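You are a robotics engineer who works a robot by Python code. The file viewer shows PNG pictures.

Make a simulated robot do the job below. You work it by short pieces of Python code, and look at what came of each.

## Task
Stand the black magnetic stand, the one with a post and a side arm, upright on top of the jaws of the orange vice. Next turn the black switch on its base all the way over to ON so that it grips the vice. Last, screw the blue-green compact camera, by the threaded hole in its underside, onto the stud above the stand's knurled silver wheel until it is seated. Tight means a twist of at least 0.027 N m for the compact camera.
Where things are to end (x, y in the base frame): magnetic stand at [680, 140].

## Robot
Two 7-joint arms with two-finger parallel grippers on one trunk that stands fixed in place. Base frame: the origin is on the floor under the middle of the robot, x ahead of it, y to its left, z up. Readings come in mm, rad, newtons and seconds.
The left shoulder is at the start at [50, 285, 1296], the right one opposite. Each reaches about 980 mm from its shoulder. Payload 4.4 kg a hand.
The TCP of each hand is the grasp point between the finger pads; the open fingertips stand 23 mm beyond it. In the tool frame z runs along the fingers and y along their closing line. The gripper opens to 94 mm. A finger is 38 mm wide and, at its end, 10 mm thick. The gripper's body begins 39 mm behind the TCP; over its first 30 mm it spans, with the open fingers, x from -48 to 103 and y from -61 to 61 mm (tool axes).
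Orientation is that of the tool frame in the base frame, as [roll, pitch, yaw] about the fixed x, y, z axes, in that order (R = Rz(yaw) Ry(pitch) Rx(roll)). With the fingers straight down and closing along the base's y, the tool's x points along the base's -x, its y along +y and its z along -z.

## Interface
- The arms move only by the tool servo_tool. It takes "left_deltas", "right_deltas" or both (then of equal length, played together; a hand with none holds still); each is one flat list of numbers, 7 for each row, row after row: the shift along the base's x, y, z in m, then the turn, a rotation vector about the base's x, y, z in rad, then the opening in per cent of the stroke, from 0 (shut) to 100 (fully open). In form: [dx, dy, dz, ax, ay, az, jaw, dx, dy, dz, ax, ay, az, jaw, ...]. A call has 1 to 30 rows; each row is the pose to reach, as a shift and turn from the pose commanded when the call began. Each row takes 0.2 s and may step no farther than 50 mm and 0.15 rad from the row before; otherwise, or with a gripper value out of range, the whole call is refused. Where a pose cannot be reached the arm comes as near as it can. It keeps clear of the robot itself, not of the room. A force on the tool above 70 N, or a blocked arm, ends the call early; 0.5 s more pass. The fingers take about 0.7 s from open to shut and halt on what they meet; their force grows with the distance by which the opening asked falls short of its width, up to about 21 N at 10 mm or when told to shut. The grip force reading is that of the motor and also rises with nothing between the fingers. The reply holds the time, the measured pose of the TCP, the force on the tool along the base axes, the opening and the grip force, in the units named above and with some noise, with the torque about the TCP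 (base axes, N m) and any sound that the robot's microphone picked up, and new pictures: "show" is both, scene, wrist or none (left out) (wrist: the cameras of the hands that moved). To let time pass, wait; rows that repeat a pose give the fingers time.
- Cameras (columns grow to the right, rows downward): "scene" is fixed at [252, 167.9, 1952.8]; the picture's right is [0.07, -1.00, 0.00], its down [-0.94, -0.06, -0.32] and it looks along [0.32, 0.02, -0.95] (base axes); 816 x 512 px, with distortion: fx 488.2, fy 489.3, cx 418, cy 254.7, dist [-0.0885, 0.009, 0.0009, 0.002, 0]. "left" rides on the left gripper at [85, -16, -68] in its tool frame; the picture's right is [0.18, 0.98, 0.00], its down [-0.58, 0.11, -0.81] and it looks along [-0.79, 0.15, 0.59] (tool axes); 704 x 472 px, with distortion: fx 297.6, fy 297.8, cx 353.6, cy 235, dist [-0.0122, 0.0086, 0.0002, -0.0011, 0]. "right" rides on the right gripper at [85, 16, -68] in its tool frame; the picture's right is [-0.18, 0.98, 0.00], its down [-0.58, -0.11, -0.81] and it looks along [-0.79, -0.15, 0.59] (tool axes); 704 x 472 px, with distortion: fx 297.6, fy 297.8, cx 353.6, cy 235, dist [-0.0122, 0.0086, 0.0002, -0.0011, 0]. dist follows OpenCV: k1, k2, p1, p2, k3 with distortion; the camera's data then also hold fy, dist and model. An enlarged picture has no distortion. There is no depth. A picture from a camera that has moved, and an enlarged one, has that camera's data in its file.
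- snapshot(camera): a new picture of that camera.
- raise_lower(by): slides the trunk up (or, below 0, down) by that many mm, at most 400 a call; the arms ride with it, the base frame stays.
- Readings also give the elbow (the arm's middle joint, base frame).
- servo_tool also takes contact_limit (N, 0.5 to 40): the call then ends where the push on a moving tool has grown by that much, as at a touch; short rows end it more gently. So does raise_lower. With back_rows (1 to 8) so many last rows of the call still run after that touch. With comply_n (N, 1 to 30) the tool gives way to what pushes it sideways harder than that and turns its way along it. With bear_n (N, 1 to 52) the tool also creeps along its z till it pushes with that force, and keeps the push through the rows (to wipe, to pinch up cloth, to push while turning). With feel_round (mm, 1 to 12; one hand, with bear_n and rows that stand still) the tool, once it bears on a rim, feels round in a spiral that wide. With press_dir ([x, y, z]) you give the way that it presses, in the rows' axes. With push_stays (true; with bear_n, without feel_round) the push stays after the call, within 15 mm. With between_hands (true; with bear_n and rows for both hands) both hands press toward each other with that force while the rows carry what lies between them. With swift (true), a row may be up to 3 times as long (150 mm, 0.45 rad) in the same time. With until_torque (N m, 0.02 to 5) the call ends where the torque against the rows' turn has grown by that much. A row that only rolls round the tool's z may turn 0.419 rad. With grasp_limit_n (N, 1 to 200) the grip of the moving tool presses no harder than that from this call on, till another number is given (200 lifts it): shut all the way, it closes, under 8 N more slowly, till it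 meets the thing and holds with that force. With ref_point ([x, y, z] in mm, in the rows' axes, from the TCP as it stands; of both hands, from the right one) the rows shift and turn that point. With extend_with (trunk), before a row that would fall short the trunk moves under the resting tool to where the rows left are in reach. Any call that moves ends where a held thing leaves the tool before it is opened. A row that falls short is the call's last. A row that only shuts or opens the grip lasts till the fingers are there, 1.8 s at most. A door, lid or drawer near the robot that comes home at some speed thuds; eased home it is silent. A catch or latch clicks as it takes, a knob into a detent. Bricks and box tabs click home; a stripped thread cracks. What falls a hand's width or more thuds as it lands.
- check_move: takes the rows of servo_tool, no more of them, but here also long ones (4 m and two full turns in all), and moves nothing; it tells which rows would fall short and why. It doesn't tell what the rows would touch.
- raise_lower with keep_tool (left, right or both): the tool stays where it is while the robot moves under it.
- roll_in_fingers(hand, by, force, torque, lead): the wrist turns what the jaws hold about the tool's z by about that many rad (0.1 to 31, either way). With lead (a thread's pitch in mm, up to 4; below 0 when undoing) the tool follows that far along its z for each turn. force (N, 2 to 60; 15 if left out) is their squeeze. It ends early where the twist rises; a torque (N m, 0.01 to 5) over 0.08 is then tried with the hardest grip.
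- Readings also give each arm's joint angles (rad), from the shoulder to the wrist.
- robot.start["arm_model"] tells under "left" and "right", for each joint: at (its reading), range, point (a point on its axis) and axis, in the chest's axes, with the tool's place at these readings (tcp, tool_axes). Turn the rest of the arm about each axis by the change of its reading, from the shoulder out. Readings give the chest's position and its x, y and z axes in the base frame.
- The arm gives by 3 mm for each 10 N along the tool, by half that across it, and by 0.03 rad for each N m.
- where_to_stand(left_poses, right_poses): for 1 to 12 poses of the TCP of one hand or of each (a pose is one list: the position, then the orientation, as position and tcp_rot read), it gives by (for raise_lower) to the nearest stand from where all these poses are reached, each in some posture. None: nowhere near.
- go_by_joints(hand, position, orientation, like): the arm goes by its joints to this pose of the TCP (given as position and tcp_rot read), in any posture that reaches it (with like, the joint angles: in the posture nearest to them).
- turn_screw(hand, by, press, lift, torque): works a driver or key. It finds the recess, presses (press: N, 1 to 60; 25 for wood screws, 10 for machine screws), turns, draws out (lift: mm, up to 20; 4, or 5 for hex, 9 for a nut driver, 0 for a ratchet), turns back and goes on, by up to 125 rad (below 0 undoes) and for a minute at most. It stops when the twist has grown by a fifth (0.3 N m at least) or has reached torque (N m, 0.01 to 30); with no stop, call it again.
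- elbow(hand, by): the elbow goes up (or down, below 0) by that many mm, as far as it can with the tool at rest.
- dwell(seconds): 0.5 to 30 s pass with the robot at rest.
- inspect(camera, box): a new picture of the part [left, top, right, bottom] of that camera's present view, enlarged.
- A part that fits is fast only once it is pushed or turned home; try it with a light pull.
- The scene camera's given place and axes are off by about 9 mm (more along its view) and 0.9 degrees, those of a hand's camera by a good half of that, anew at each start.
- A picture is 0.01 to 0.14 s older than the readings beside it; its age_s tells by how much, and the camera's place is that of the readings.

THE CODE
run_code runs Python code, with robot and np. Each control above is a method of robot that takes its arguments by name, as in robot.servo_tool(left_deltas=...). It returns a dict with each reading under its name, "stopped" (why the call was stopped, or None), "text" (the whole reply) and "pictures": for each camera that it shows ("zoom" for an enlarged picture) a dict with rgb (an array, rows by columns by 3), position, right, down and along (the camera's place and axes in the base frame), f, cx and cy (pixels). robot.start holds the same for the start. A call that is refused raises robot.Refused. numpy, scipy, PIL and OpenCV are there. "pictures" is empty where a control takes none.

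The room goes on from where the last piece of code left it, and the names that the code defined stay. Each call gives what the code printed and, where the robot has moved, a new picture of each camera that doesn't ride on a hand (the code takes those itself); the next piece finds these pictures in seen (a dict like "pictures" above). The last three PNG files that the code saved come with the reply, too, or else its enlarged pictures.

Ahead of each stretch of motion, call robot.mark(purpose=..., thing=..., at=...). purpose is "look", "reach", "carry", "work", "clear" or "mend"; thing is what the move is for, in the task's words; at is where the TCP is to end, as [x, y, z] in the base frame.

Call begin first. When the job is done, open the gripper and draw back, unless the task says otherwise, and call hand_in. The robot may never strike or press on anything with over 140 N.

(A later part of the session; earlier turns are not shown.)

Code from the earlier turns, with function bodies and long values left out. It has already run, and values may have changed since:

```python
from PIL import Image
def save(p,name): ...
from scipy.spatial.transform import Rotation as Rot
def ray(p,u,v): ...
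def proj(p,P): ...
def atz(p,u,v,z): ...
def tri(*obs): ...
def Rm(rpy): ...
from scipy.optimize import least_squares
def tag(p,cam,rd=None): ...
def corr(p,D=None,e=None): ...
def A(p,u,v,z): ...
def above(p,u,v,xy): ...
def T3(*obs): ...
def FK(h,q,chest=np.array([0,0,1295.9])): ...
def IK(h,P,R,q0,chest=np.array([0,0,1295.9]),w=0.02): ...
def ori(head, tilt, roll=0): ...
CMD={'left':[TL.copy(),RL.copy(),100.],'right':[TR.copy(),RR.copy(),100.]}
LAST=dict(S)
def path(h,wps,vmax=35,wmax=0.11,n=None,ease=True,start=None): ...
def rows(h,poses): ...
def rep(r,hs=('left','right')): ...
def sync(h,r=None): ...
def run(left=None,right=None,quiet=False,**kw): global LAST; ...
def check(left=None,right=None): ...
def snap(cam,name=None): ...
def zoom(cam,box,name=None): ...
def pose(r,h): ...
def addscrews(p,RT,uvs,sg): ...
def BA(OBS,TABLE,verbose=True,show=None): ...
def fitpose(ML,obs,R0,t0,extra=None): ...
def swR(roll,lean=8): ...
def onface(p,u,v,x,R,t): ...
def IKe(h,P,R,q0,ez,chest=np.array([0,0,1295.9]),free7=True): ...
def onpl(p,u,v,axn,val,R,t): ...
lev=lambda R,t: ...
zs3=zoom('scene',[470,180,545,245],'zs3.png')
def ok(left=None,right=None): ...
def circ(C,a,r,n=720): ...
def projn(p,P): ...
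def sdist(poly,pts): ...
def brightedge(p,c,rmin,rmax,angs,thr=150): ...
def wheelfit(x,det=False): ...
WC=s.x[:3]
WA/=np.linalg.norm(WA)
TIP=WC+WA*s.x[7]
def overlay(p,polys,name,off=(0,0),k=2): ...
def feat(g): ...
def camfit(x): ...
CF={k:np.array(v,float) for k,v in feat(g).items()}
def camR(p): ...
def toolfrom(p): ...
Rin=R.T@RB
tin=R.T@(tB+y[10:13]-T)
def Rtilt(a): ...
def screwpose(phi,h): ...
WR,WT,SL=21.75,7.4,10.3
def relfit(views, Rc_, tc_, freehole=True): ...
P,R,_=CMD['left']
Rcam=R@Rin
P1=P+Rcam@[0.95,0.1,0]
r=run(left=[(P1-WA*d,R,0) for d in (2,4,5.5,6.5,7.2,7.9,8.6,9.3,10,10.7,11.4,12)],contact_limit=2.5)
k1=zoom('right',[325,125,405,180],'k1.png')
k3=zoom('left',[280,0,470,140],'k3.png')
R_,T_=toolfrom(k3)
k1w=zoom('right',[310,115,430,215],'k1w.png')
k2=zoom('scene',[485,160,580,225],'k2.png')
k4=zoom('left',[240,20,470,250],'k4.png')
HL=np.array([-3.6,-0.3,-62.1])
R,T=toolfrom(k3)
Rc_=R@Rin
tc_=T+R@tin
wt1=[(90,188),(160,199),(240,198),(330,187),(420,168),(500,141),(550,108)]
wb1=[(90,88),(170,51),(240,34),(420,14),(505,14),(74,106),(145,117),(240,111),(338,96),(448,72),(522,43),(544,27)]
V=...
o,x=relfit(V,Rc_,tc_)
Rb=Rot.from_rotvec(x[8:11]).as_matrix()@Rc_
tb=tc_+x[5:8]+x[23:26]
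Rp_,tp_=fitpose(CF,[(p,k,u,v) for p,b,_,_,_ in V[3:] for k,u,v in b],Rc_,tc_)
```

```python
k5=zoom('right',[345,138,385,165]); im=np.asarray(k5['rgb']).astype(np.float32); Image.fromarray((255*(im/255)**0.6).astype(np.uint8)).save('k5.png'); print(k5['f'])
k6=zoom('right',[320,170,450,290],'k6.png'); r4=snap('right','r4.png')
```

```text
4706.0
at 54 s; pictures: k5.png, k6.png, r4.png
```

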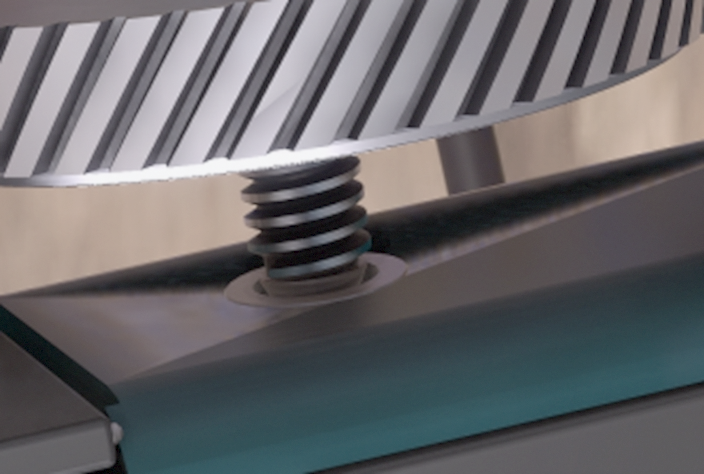

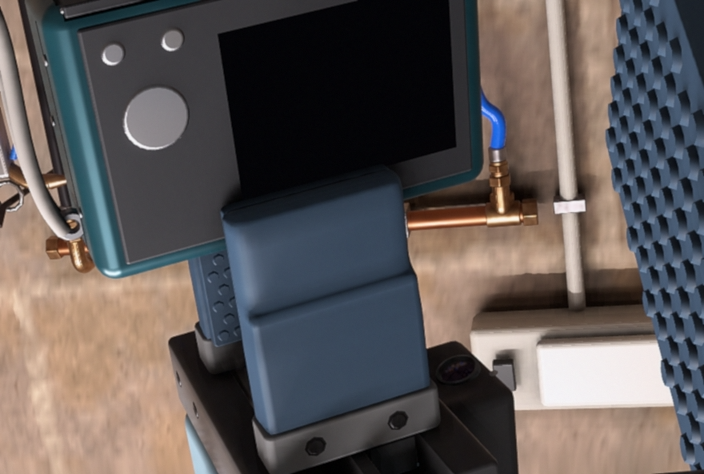

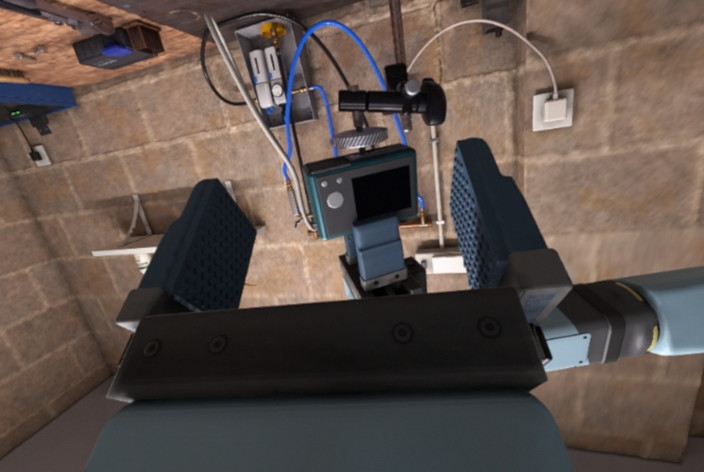

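```python
WA=WA+[0.001,0.001,0]; WA/=np.linalg.norm(WA)
R,T=toolfrom(k4); CMD['left']=[T.copy(),R.copy(),0]
Rin=R.T@Rp_; tin=R.T@(tp_-T); HL=np.array([-3.9,0.3,-62.0]); hin=tin+Rin@HL; print(hin)
def align(a,b):
    v=np.cross(a,b); n=np.linalg.norm(v); return np.eye(3) if n<1e-9 else Rot.from_rotvec(v/n*np.arctan2(n,a@b)).as_matrix()
piv=T+R@hin; Q=align((R@Rin)[:,2],WA); print(np.degrees(Rot.from_matrix(Q).magnitude()))
def about(Q,piv,T,R): return piv+Q@(T-piv),Q@R
half=Rot.from_rotvec(0.5*Rot.from_matrix(Q).as_rotvec()).as_matrix()
T1,R1=about(Q,piv,T,R)
def turnrows(T1,R1,piv,angs,lead=0.0,j=0):
    out=[]
    for a in angs:
        P_,R_=about(Rot.from_rotvec(-WA*np.radians(a)).as_matrix(),piv,T1,R1); out.append((P_-WA*lead*a/360,R_,j))
    return out
robot.mark(purpose='work',thing='blue-green compact camera',at=[float(v) for v in T1.round()])
pp=[(*about(half,piv,T,R),0),(T1,R1,0)]+turnrows(T1,R1,piv,[3,8]+list(np.arange(15,91,7.5)))
assert ok(left=pp)
r=run(left=pp,bear_n=3.5,press_dir=[float(v) for v in -WA]); print(r['text'][-330:])
def look(box=(300,100,440,200)):
    a=zoom('right',box,'a.png'); b=zoom('left',[240,20,470,250],'b.png'); R_,T_=toolfrom(b); print('tool',T_.round(1),'hole height',((T_+R_@hin-TIP)@WA).round(2),'lateral',(Rtilt(WA).T@(T_+R_@hin-TIP))[:2].round(1)); return a,b
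a1,b1=look()
```

```text
[-3.578  2.876 74.546]
2.353638310696628
t 57.1 stopped: None
left [616.9, 42.9, 1310.2] [-3.04, -0.151, -2.899] F [3.5, -3.5, 0.0] T [0.3, -0.08, -0.04] w 31.2 21.1 
   q [1.791, 0.337, -1.466, 1.415, 1.922, -1.707, 1.386] elb [443.7, 404.5, 1383.8]
ht_joint angles: [1.58, 0.648, -1.401, 2.279, -2.286, 1.204, -2.019]
right_elbow: [398.2, -522.1, 1302.4]
left joints allow a turn about the tool's z of: [4.363, -2.094]
trunk travel left (down, up): [-375.0, 188.0]
chest position: [-0.8, -0.6, 1296.6]
chest axes: [[1.0, 0.0, -0.0003], [0.0, 1.0, 0.0005], [0.0003, -0.0005, 1.0]]
tool [ 615.7   42.3 1312.7] hole height -0.93 lateral [-0.3 -1.7]
at 58 s; pictures: scene, a.png, b.png
```

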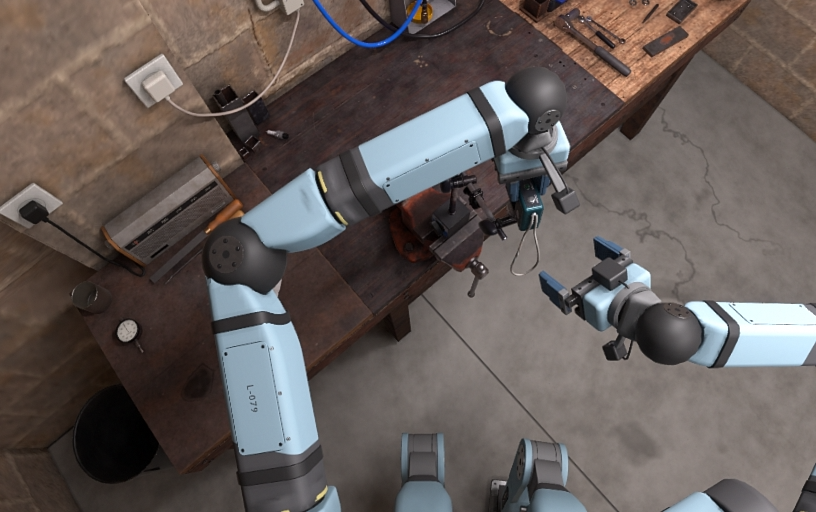

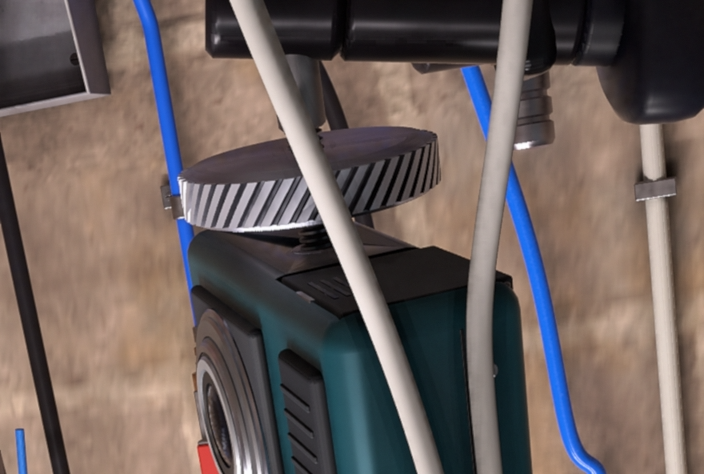

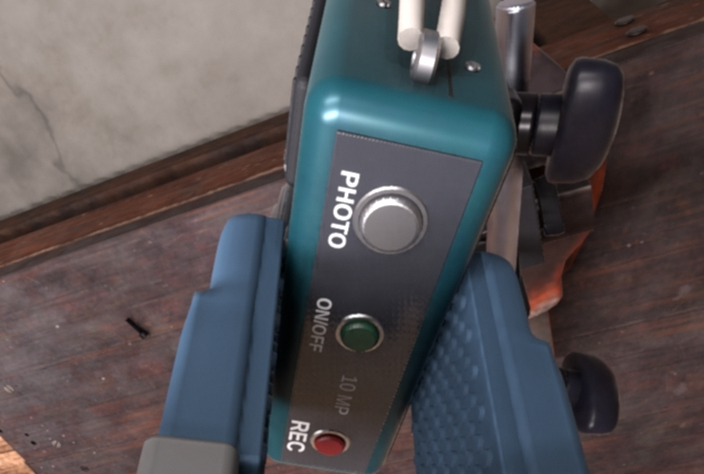

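```python
def wrench(sec=0.5):
    global LAST
    r=robot.dwell(seconds=sec); LAST=r; F=np.array(r['left_ft_force']); Tq=np.array(r['left_wrist_torque']); R_,T_=pose(r,'left')
    Fc=F-[0,0,-2.3]; M_=Tq-np.cross(R_@hin/1000,Fc); Rt=Rtilt(WA)
    print('F',F,'T',Tq,'| stud frame: F',(Rt.T@Fc).round(1),'M at hole',(Rt.T@M_).round(2),'pos',T_,'w',r['left_grip_width'],'q7',r['left_joint angles'][6]); return r
wrench()
r5=snap('right','r5.png'); zz=zoom('scene',[470,170,590,290],'zz.png'); k5=zoom('right',[345,138,385,165]); im=np.asarray(k5['rgb']).astype(np.float32); Image.fromarray((255*(im/255)**0.6).astype(np.uint8)).save('k5.png')
```

```text
F [ 3.  -2.5  0.4] T [ 0.22 -0.06 -0.04] | stud frame: F [ 2.6 -2.7  2.9] M at hole [ 0.43  0.15 -0.  ] pos [ 616.8   43.  1310.2] w 31.2 q7 1.386
at 60 s; pictures: scene, r5.png, zz.png, k5.png
```

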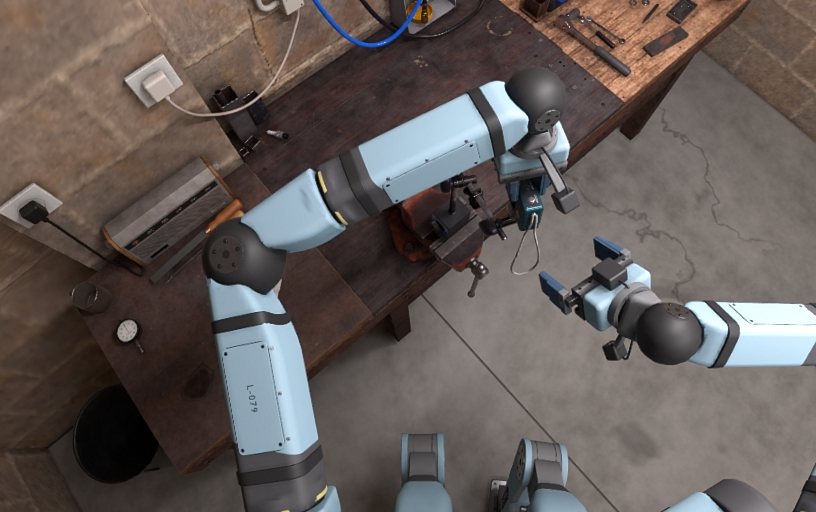

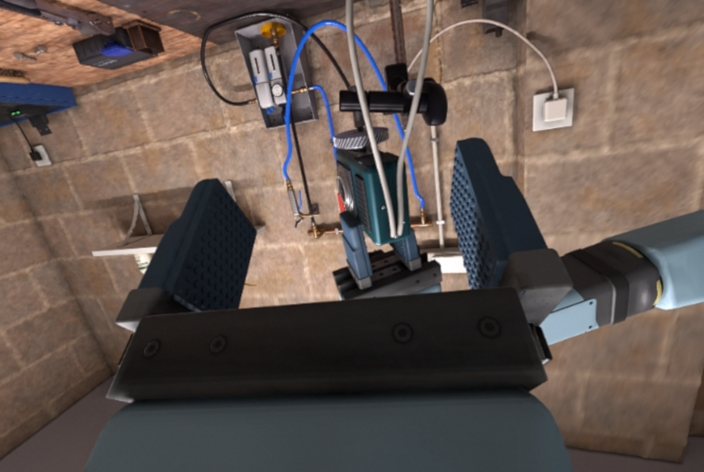

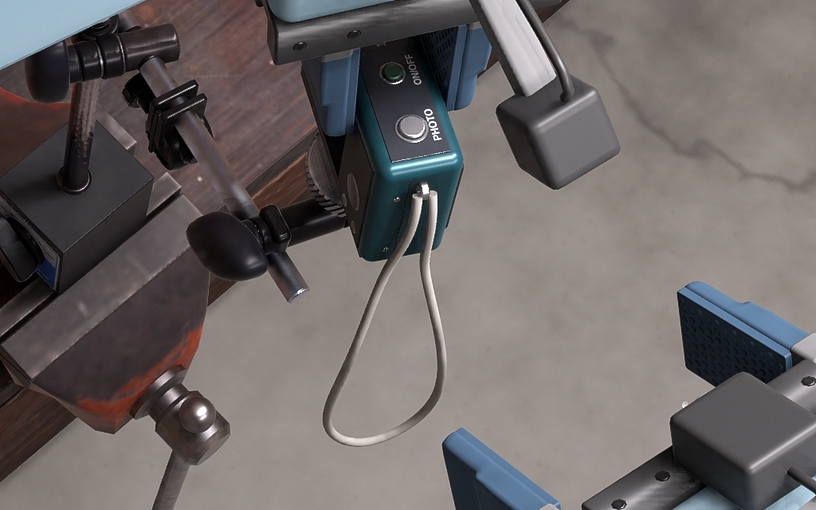

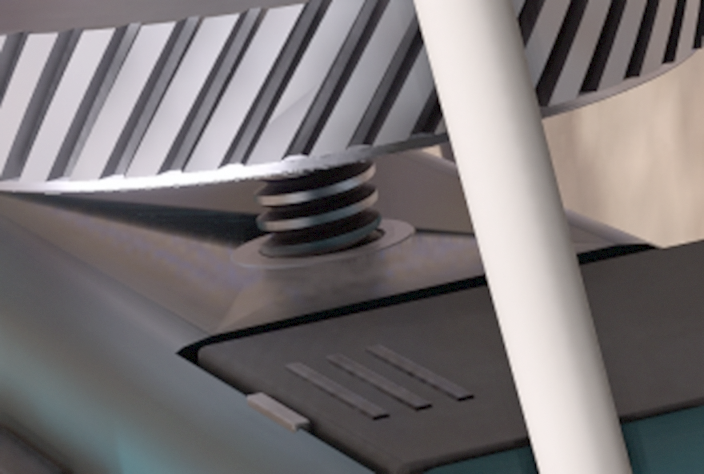

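```python
LOG=[]
def logpose(tagname):
    r=LAST; R_,T_=pose(r,'left'); F=np.array(r['left_ft_force'])-[0,0,-2.3]; Tq=np.array(r['left_wrist_torque']); LOG.append((tagname,R_,T_,F,Tq))
logpose('90')
sync('left'); T,R,_=CMD['left']
T1=T+[0.5,-0.45,0]; R1=Rot.from_rotvec([0.008,-0.002,0]).as_matrix()@R
WA=Rot.from_rotvec([0.003,0,0]).apply(WA)
piv=T1+R1@hin
pp=turnrows(T1,R1,piv,[2,7]+list(np.arange(14.5,120,7.5))+[124])
assert ok(left=pp)
r=run(left=pp,bear_n=3,press_dir=[float(v) for v in -WA],until_torque=0.2); print(r['text'][-200:])
wrench(); logpose('214')
r5=snap('right','r5.png'); zz=zoom('scene',[450,150,590,270],'zz.png'); b1=snap('left','b.png')
```

```text
t 63.9 stopped: None
left [621.1, 45.4, 1309.6] [-2.975, 0.13, 1.229] F [-2.2, -3.2, 0.5] T [-0.32, -0.21, 0.08] w 31.4 21.2 
   q [1.641, 0.267, -1.243, 1.337, 1.78, -1.951, -0.766] elb [459.0, 376.5, 1329.9]
n about the tool's z of: [2.094, -3.84]
trunk travel left (down, up): [-375.0, 188.0]
chest position: [-1.4, -0.4, 1296.6]
chest axes: [[1.0, 0.0, 0.0003], [0.0, 1.0, 0.0004], [-0.0003, -0.0004, 1.0]]
F [-2.5 -2.   0.9] T [-0.31 -0.12  0.06] | stud frame: F [-2.9 -2.2  2.7] M at hole [-0.14 -0.35  0.01] pos [ 621.2   45.4 1309.6] w 31.4 q7 -0.768
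at 65 s; pictures: scene, r5.png, zz.png, b.png
```

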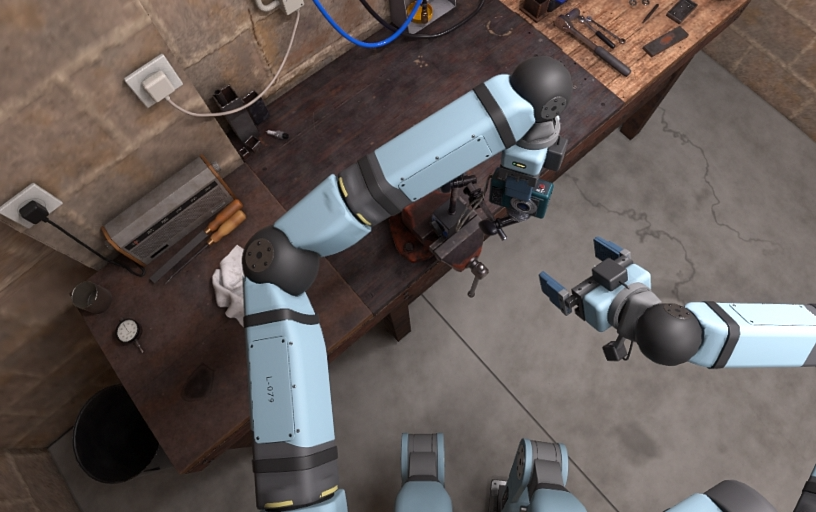

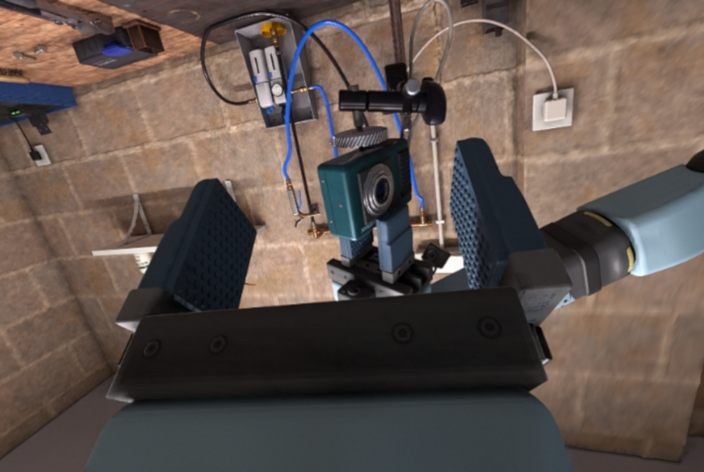

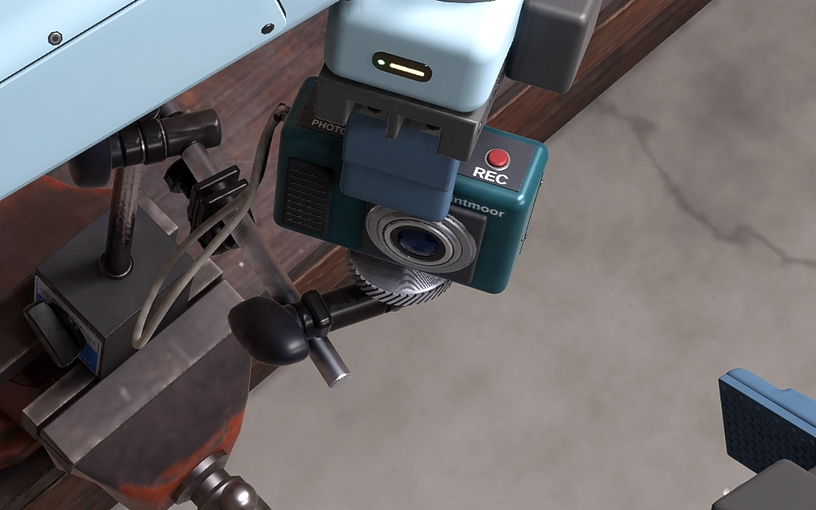

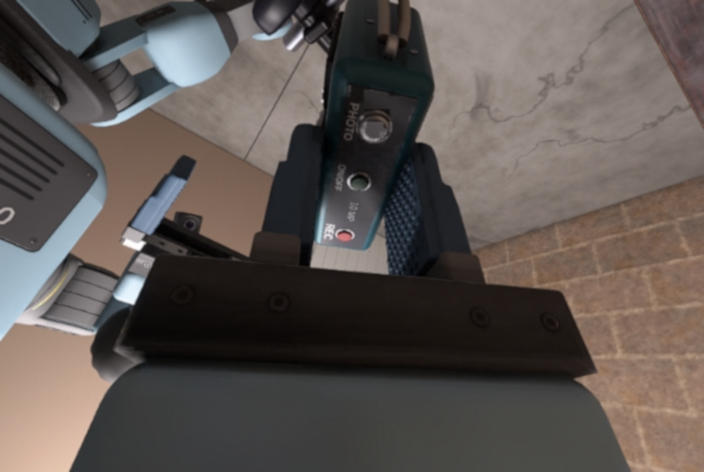

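```python
sync('left'); T,R,_=CMD['left']
T1=T+[-0.4,-0.35,0]; R1=Rot.from_rotvec([-0.007,-0.003,0]).as_matrix()@R
piv=T1+R1@hin
pp=turnrows(T1,R1,piv,[2,7]+list(np.arange(14.5,115,7.5))+[116,120])
assert ok(left=pp)
r=run(left=pp,bear_n=3,press_dir=[float(v) for v in -WA],until_torque=0.2); print(r['text'][-200:])
wrench(); logpose('334')
r5=snap('right','r5.png'); zz=zoom('scene',[450,150,590,270],'zz.png'); a1=zoom('right',[310,115,430,215],'a.png')
```

```text
t 68.7 stopped: None
left [620.8, 39.0, 1309.9] [3.036, 0.047, -0.875] F [-1.3, 2.1, 1.8] T [-0.1, 0.15, 0.02] w 31.4 20.8 
   q [1.58, 0.23, -1.143, 1.367, 1.614, -2.014, -2.841] elb [462.1, 360.8, 1309.5]
urn about the tool's z of: [0.175, -5.76]
trunk travel left (down, up): [-375.0, 188.0]
chest position: [0.0, 0.2, 1296.5]
chest axes: [[1.0, 0.0, 0.0004], [0.0, 1.0, -0.0006], [-0.0004, 0.0006, 1.0]]
F [-0.9  3.4  2.3] T [-0.09  0.13 -0.01] | stud frame: F [-1.6  3.1  4.7] M at hole [-0.33  0.   -0.01] pos [ 620.8   39.  1309.9] w 31.4 q7 -2.841
at 69 s; pictures: scene, r5.png, zz.png, a.png
```

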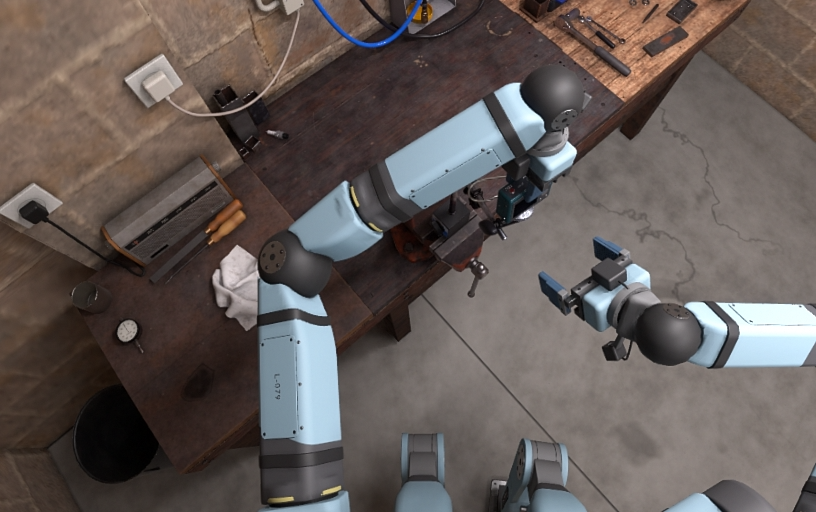

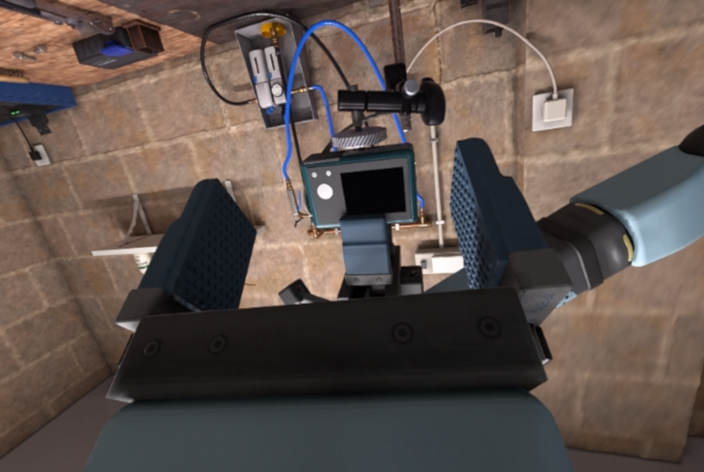

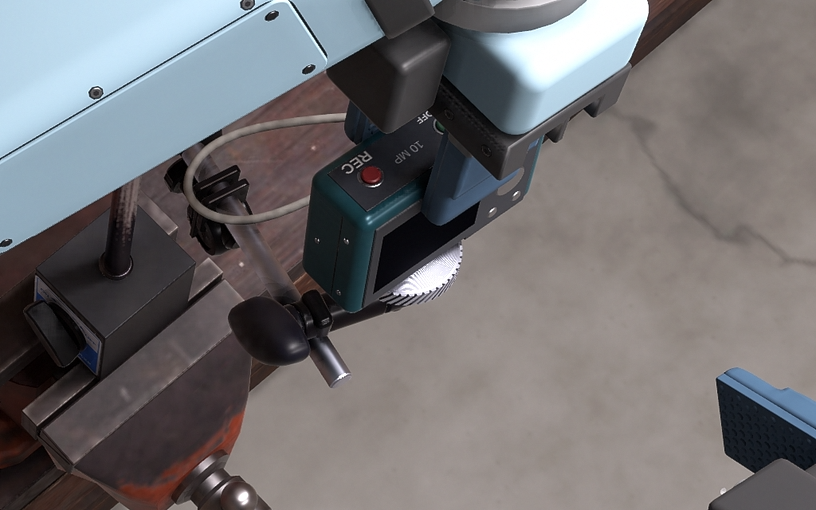

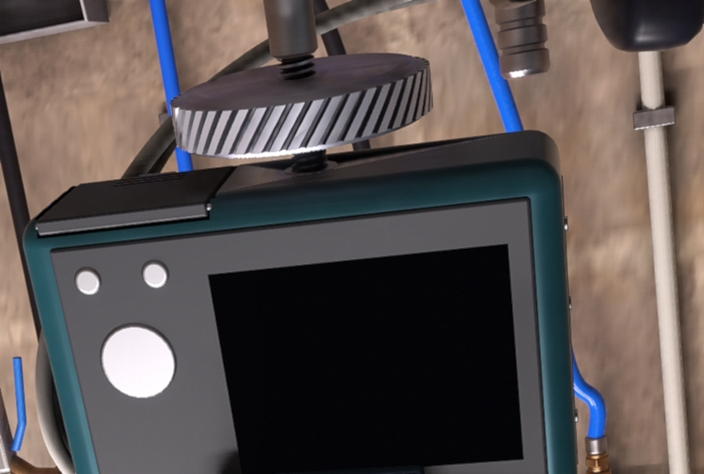

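```python
sync('left'); T,R,_=CMD['left']
r=run(left=[(T,R,46)])
b1=zoom('left',[240,20,470,250],'b.png'); b2=zoom('left',[280,0,470,140],'b2.png'); a1=zoom('right',[310,115,430,215],'a.png')
```

```text
t 70.8 stopped: None
left [620.9, 39.0, 1310.0] [3.037, 0.049, -0.879] F [0.2, -0.1, -0.5] T [-0.03, 0.01, -0.04] w 43.1 0.0 
   q [1.58, 0.232, -1.141, 1.368, 1.614, -2.014, -2.841] elb [463.5, 364.7, 1307.1]
at 71 s; pictures: scene, b.png, b2.png, a.png
```

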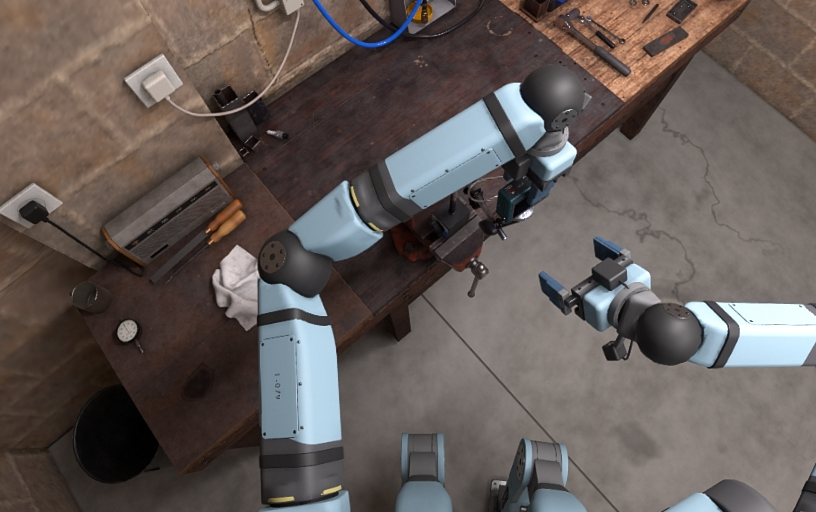

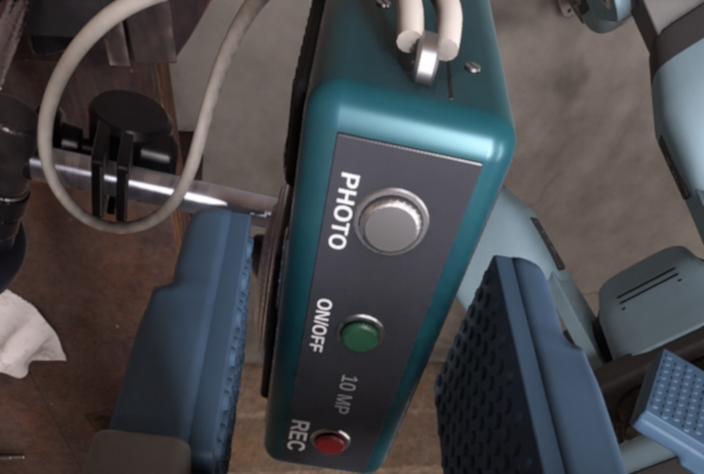

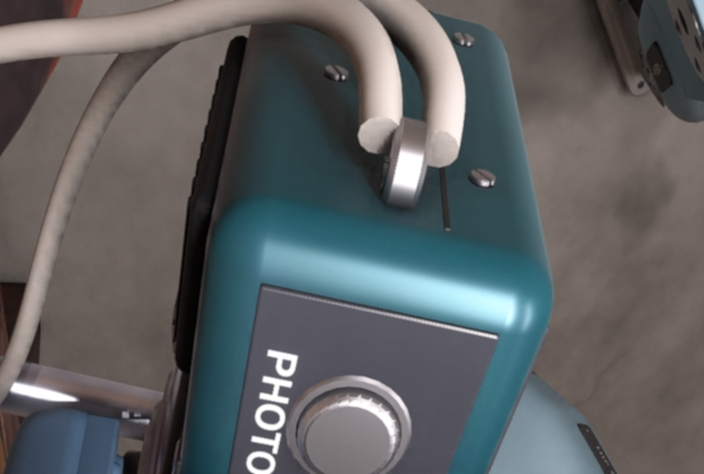

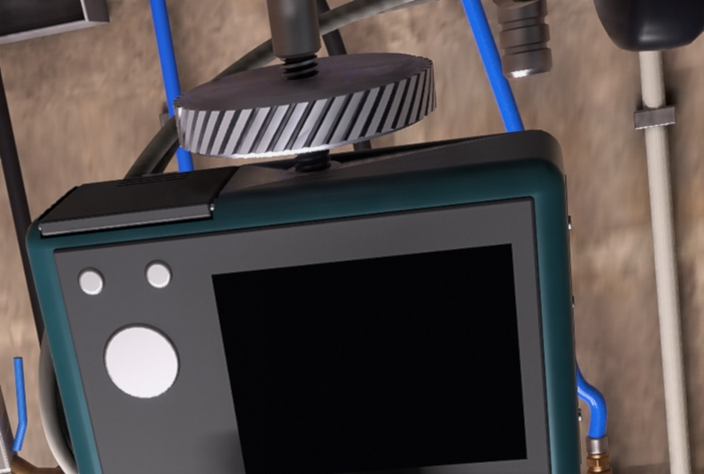

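```python
R,T=toolfrom(b1); print(T,CMD['left'][0])
ob=[(b2,'cPF',261,284),(b2,'cPB',499,336),(b2,'sPt',447,229),(b2,'Pbt',482,178),(b2,'Pbb',463,39),(b2,'Pfm',335,73),(b2,'cph',348,430),(b1,'cph',391,221),(b1,'con',360,333),(b1,'crec',329,442)]
Rq,tq=fitpose(CF,ob,R@Rin,T+R@tin)
print('axis',Rq[:,2],'WA',WA,'hole',tq+Rq@HL,'rel tip',Rtilt(WA).T@(tq+Rq@HL-TIP),'top in tool',R.T@(tq-T))
for n,R_,T_,F,Tq in LOG:
    Rf=Rot.from_rotvec(Tq*0.02).as_matrix()@R_; print(n,(Rf@Rin)[:,2],Rtilt(WA).T@(T_+R_@hin-TIP))
phi=np.degrees(np.arctan2(*(Rtilt(WA).T@Rq[:,0])[1::-1])); print('phi',phi)
```

```text
[ 622.148   38.669 1310.168] [ 620.8   39.  1309.9]
t [ 621.2   38.9 1297.4] rpy [ -9.3   2.5 -50.3] up [0.152 0.071 0.986] sd [0.2 0.1 0.3] [0.1 0.2 0.2] res 1.0
axis [0.152 0.071 0.986] WA [0.142 0.073 0.987] hole [ 609.463   37.738 1236.444] rel tip [-0.055  0.054 -2.881] top in tool [-0.21  -0.761 12.739]
90 [0.139 0.07  0.988] [ 1.024 -1.06  -3.202]
214 [0.139 0.09  0.986] [-1.873 -1.494 -2.969]
334 [0.159 0.076 0.984] [-1.424 -0.131 -3.217]
phi -50.02307591734066
at 71 s; pictures: none, as the robot has not moved
```

```python
WA=np.array([0.146,0.077,0.986]); WA/=np.linalg.norm(WA)
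AXP=np.array([619.6,42.5,1309.9]); AXP=AXP-WA*((AXP-TIP)@WA)
sync('left'); T,R,_=CMD['left']
HTOP=(T+R@(toolfrom(b1)[0].T@(tq-toolfrom(b1)[1]))-AXP)@WA; print('top height',HTOP)
def axp(phi,h,j): return (AXP+WA*h, Rtilt(WA)@Rot.from_euler('z',phi,degrees=True).as_matrix()@np.diag([1,-1,-1.]), j)
PHI=-50.2; OPEN=46
HG=HTOP+15; HC=HG+17
def rollrows(a,b,h0,h1,j,step):
    n=int(np.ceil(abs(b-a)/step))+1; v=np.ones(n); v[0]=v[-1]=0.5; u=np.cumsum(v)/v.sum()
    return [axp(a+(b-a)*k,h0+(h1-h0)*k,j) for k in u]
P0,R0,_=axp(PHI,HC,OPEN)
pp=[(T+WA*11,R,OPEN),axp(PHI,HC,OPEN)]+rollrows(PHI,PHI+180,HC,HC,OPEN,23)+[axp(PHI+180,HG+7,OPEN),axp(PHI+180,HG,OPEN)]
print(len(pp))
robot.mark(purpose='work',thing='blue-green compact camera',at=[float(v) for v in (AXP+WA*HG).round()])
assert ok(left=pp)
try:
    r=run(left=pp)
    b1=zoom('left',[240,20,470,250],'b.png'); a1=zoom('right',[300,115,440,270],'a.png')
except robot.Refused as e: print('refused',e)
```

```text
top height 58.76267356135049
13
t 73.8 stopped: None
left [619.7, 40.2, 1310.9] [-2.972, -0.036, 2.264] F [-0.4, -0.2, -0.2] T [-0.04, 0.0, -0.03] w 43.1 0.1 
   q [1.943, 0.3, -1.703, 1.365, 2.096, -1.628, 0.187] elb [432.1, 390.8, 1442.1]
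at 74 s; pictures: scene, b.png, a.png
```

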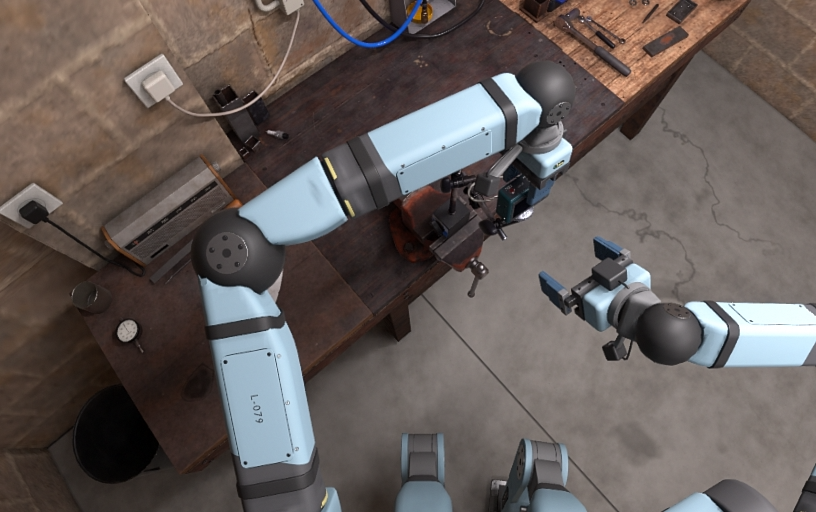

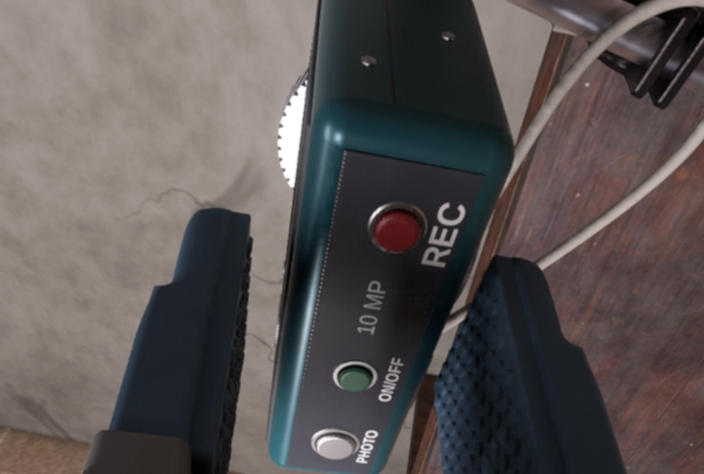

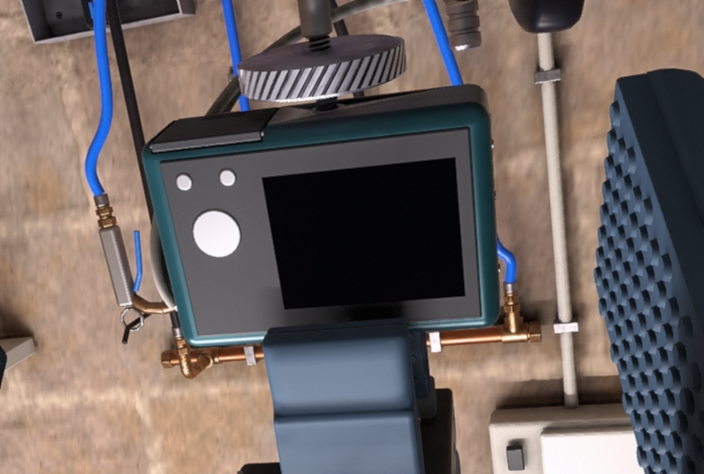

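```python
R,T=toolfrom(b1)
ob=[(b1,'cRB',345,151),(b1,'cRF',485,174),(b1,'crec',397,227),(b1,'con',355,377),(b1,'cph',335,443),(b1,'Rbt',368,61),(b1,'Rfm',448,36),(b1,'sRt',393,103)]
Rq2,tq2=fitpose(CF,ob,Rq,tq)
print('top in tool',R.T@(tq2-T),'axis pt in tool',R.T@(tq2+Rq2@[-3.6,0,0]-T),'rot',Rot.from_matrix(R.T@Rq2@np.diag([-1,1,-1])).as_rotvec(degrees=True),'cmd',CMD['left'][0],'pic',T)
```

```text
t [ 620.4   36.  1296.1] rpy [ -9.4   2.1 -50.1] up [0.148 0.077 0.986] sd [0.2 0.2 0.4] [0.3 0.4 0.2] res 3.2
top in tool [-3.286  0.959 14.945] axis pt in tool [ 0.314  0.948 14.94 ] rot [-0.464  0.081 -0.172] cmd [ 619.943   42.681 1312.217] pic [ 619.9     39.149 1311.047]
at 74 s; pictures: none, as the robot has not moved
```

```python
sync('left'); T,R,_=CMD['left']
AXP=AXP+[0,-0.6,0]
HG=(T-AXP)@WA; print(HG)
PHI=-50.2
pp=[axp(PHI+180,HG,36),axp(PHI+180,HG,0)]
r=run(left=pp,grasp_limit_n=4)
pp=rollrows(PHI+180,PHI,HG,HG-0.64,0,15)
assert ok(left=pp)
r=run(left=pp,until_torque=0.1); print(r['text'][-200:])
a1=zoom('right',[300,100,440,230],'a.png'); b1=snap('left','b.png'); zz=zoom('scene',[450,150,590,270],'zz.png')
```

```text
72.28329402986358
t 75.8 stopped: None
left [618.8, 42.0, 1310.6] [-2.982, -0.033, 2.263] F [-2.8, 0.2, -0.6] T [-0.01, 0.01, 0.0] w 30.9 4.4 
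   q [1.953, 0.302, -1.719, 1.37, 2.1, -1.621, 0.182] elb [427.1, 392.7, 1443.3]
t 78.9 stopped: None
left [619.2, 41.8, 1310.4] [2.976, 0.034, -0.882] F [-1.9, -2.6, 0.7] T [-0.05, -0.02, 0.01] w 30.8 4.6 
   q [1.726, 0.298, -1.377, 1.37, 1.847, -1.826, -2.876] elb [452.9, 390.1, 1363.5]
n about the tool's z of: [0.175, -6.283]
trunk travel left (down, up): [-375.0, 188.0]
chest position: [-1.1, 0.2, 1296.0]
chest axes: [[1.0, 0.0, 0.0003], [0.0, 1.0, 0.0004], [-0.0003, -0.0004, 1.0]]
at 80 s; pictures: scene, a.png, b.png, zz.png
```

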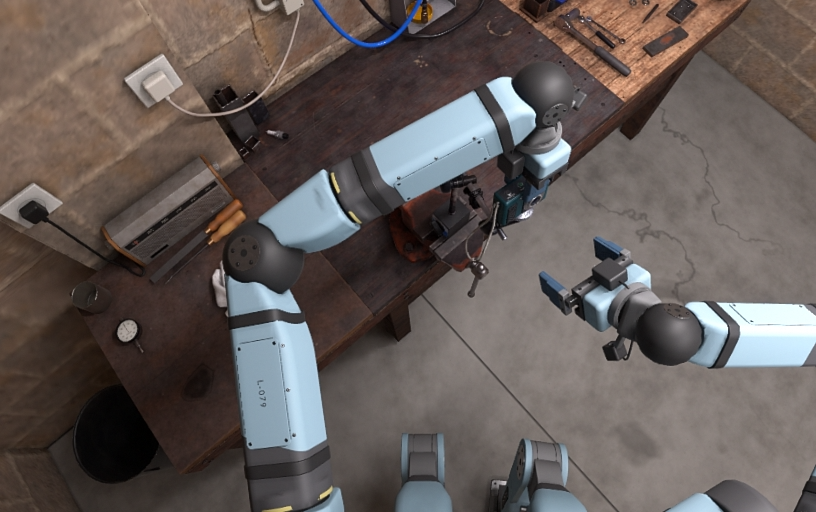

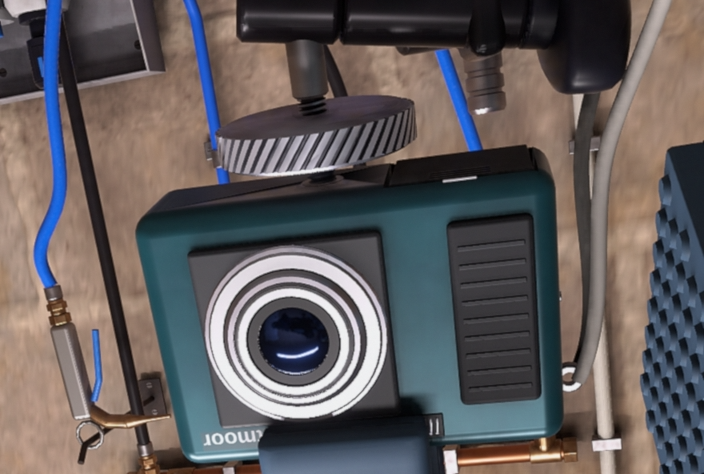

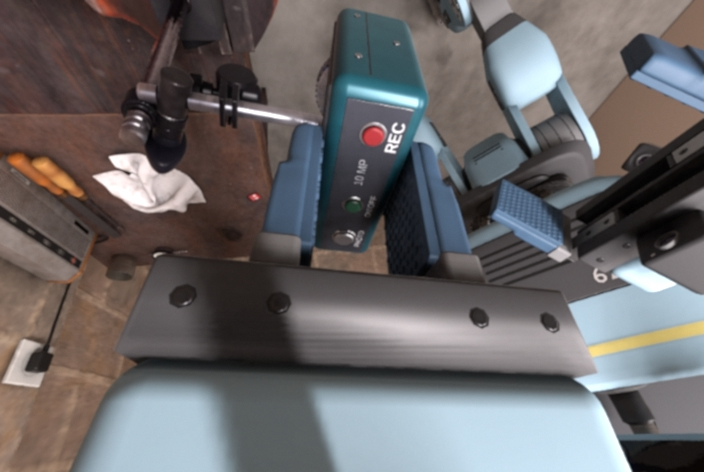

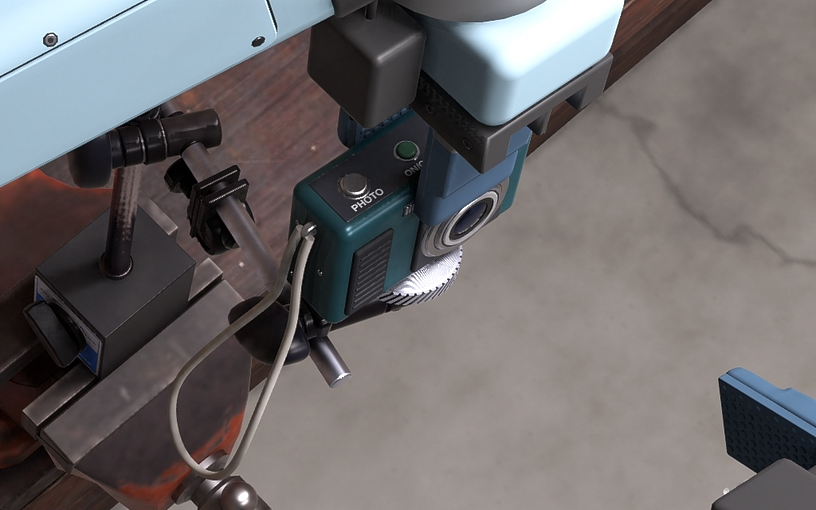

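```python
AXP=AXP+[-0.5,-0.5,0]; HG-=0.64
TURN=334+180
def regrip(phi_from,phi_to,hg):
    pp=[axp(phi_from,hg,OPEN),axp(phi_from,hg+10,OPEN),axp(phi_from,hg+17,OPEN)]+rollrows(phi_from,phi_to,hg+17,hg+17,OPEN,23)+[axp(phi_to,hg+7,OPEN),axp(phi_to,hg,39),axp(phi_to,hg,0)]
    assert ok(left=pp)
    return run(left=pp,grasp_limit_n=4)
def stroke(a,b,step=15,tq=0.1,lead=1.27):
    global HG,TURN
    pp=rollrows(a,b,HG,HG-lead*(a-b)/360,0,step); assert ok(left=pp)
    r=run(left=pp,until_torque=tq); R_,T_=pose(r,'left'); ph=np.degrees(np.arctan2(*(Rtilt(WA).T@R_[:,0])[1::-1])); d=(a-ph)%360
    if d>300: d-=360
    TURN+=d; HG-=lead*d/360; print('phi',round(ph,1),'turned',round(TURN),[l for l in r['text'].split('\n') if 'heard' in l]); return r,ph
regrip(PHI,PHI+180,HG); r,ph=stroke(PHI+180,PHI)
A2=zoom('right',[310,115,430,215],'a.png'); zz=zoom('scene',[450,150,590,270],'zz.png')
```

```text
t 85.0 stopped: None
left [620.0, 42.5, 1310.4] [-2.979, -0.036, 2.266] F [0.9, 0.9, 0.3] T [0.04, 0.06, 0.03] w 30.9 4.6 
   q [1.955, 0.304, -1.719, 1.372, 2.1, -1.621, 0.185] elb [428.1, 390.2, 1443.5]
t 88.1 stopped: None
left [620.1, 42.3, 1310.1] [2.975, 0.034, -0.88] F [1.1, -0.5, 0.6] T [-0.03, 0.09, 0.02] w 30.8 5.6 
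   q [1.74, 0.3, -1.395, 1.368, 1.862, -1.817, -2.876] elb [450.9, 389.3, 1367.8]
phi -50.3 turned 694 []
at 88 s; pictures: scene, a.png, zz.png
```

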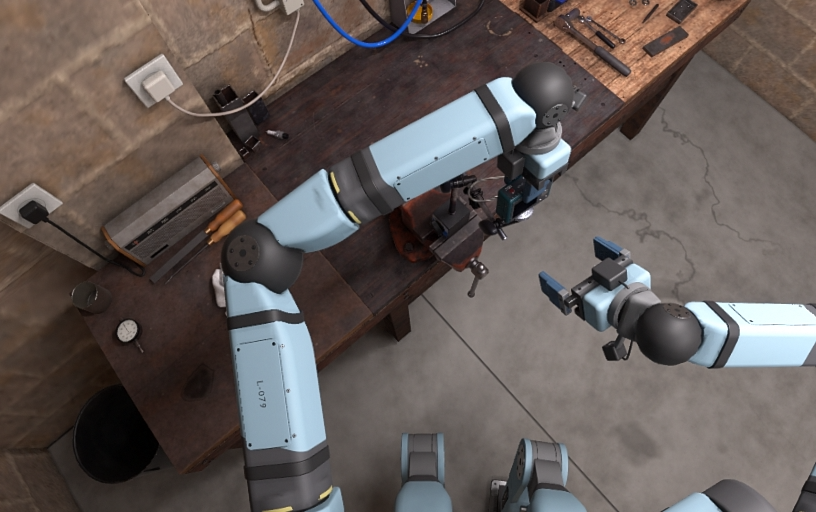

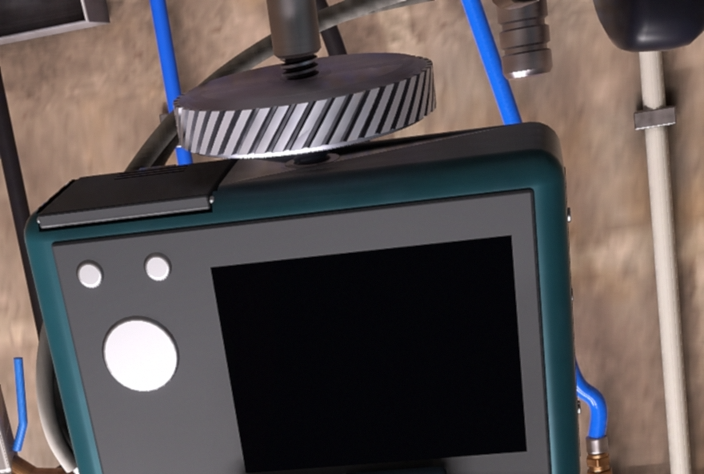

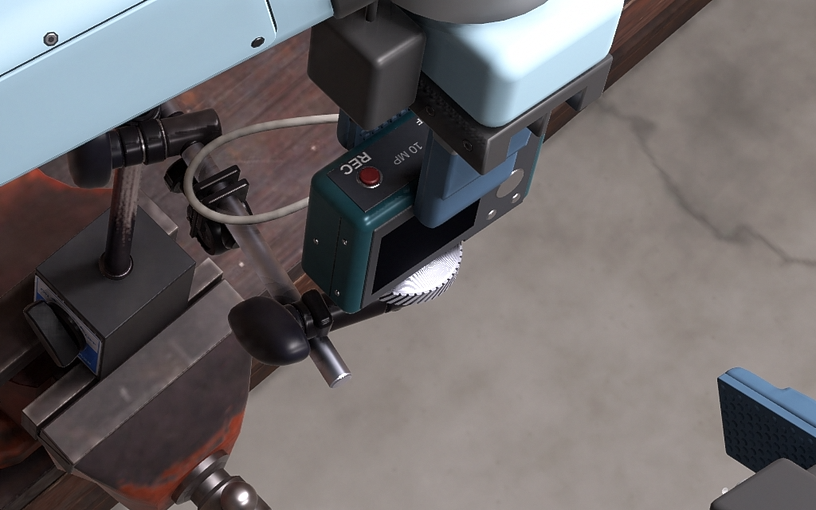

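```python
def gapfit(p,body,phi):
    # camera on the stud's axis: unknown height and yaw, wheel fitted in the same picture
    wt=[(190,153),(260,158),(340,146),(410,125)]; 
    q=corr(p)
    def f(x):
        Rb=Rtilt(WA)@Rot.from_euler('z',phi+x[1],degrees=True).as_matrix(); tb=WC+x[2:5]+WA*x[0]-Rb@np.array([-3.4,0,-62.0]); r=[]
        for k,u,v in body: r+=list(projn(q,Rb@CF[k]+tb)[0]-[u,v])
        return np.r_[r,(x[2:5]-woff)/0.1]
    s=least_squares(f,np.r_[5,0,woff]); print('height over rim plane',s.x[0].round(2),'dyaw',s.x[1].round(1),'res',np.abs(s.fun).max().round(1))
def wheeloff(p,wt,wb):
    q=corr(p); ln=np.array(q['along'])
    f=lambda e:np.r_[sdist(projn(q,circ(WC+e,WA,WR)),np.array(wt,float)),sdist(projn(q,circ(WC+e-WA*WT,WA,WR)),np.array(wb,float)),e/1.5]
    s=least_squares(f,np.zeros(3)); print('wheel off',s.x,np.abs(s.fun).max().round(1)); return s.x
woff=wheeloff(A2,[(186,151),(220,157),(260,158),(300,154),(340,147),(410,125),(436,108)],[(175,100),(230,75),(340,55),(400,53),(433,60),(230,110),(330,96),(400,78)])
gapfit(A2,[('BR',211,267),('BL',511,236),('TL',526,450),('pBL',533,189),('pBR',52,242),('btn2',157,268),('btn1',90,274),('pad',141,355)],-50)
woff=wheeloff(k1w,[(186,151),(220,157),(260,158),(300,154),(340,147),(410,125),(436,108)],[(175,100),(230,75),(340,56),(400,55),(433,62),(230,110),(330,97),(400,80)])
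gapfit(k1w,[('BR',262,301),('BL',538,237),('TL',548,436),('pBL',554,191),('pBR',96,298),('btn2',207,308),('btn1',136,325),('pad',189,401)],-76)
q=corr(zs3)
for hb_ in (1,1.5,2,2.5):
    P=projn(q,circ(WC+WA*hb_,WA,7.4)); P0=projn(q,circ(WC,WA,WR)); print(hb_,'boss near edge minus rim near edge',(P[:,1].max()-P0[:,1].max()).round(1))
Image.fromarray(np.asarray(zs3['rgb'])[120:330,390:630]).resize((960,840),Image.LANCZOS).save('o1.png')
```

```text
wheel off [ 0.884 -0.393 -0.995] 2.0
height over rim plane 5.58 dyaw 0.7 res 4.2
wheel off [ 0.743  0.46  -0.188] 2.0
height over rim plane 10.64 dyaw 1.6 res 3.2
1 boss near edge minus rim near edge -61.6
1.5 boss near edge minus rim near edge -62.9
2 boss near edge minus rim near edge -64.3
2.5 boss near edge minus rim near edge -65.6
at 88 s; pictures: o1.png
```

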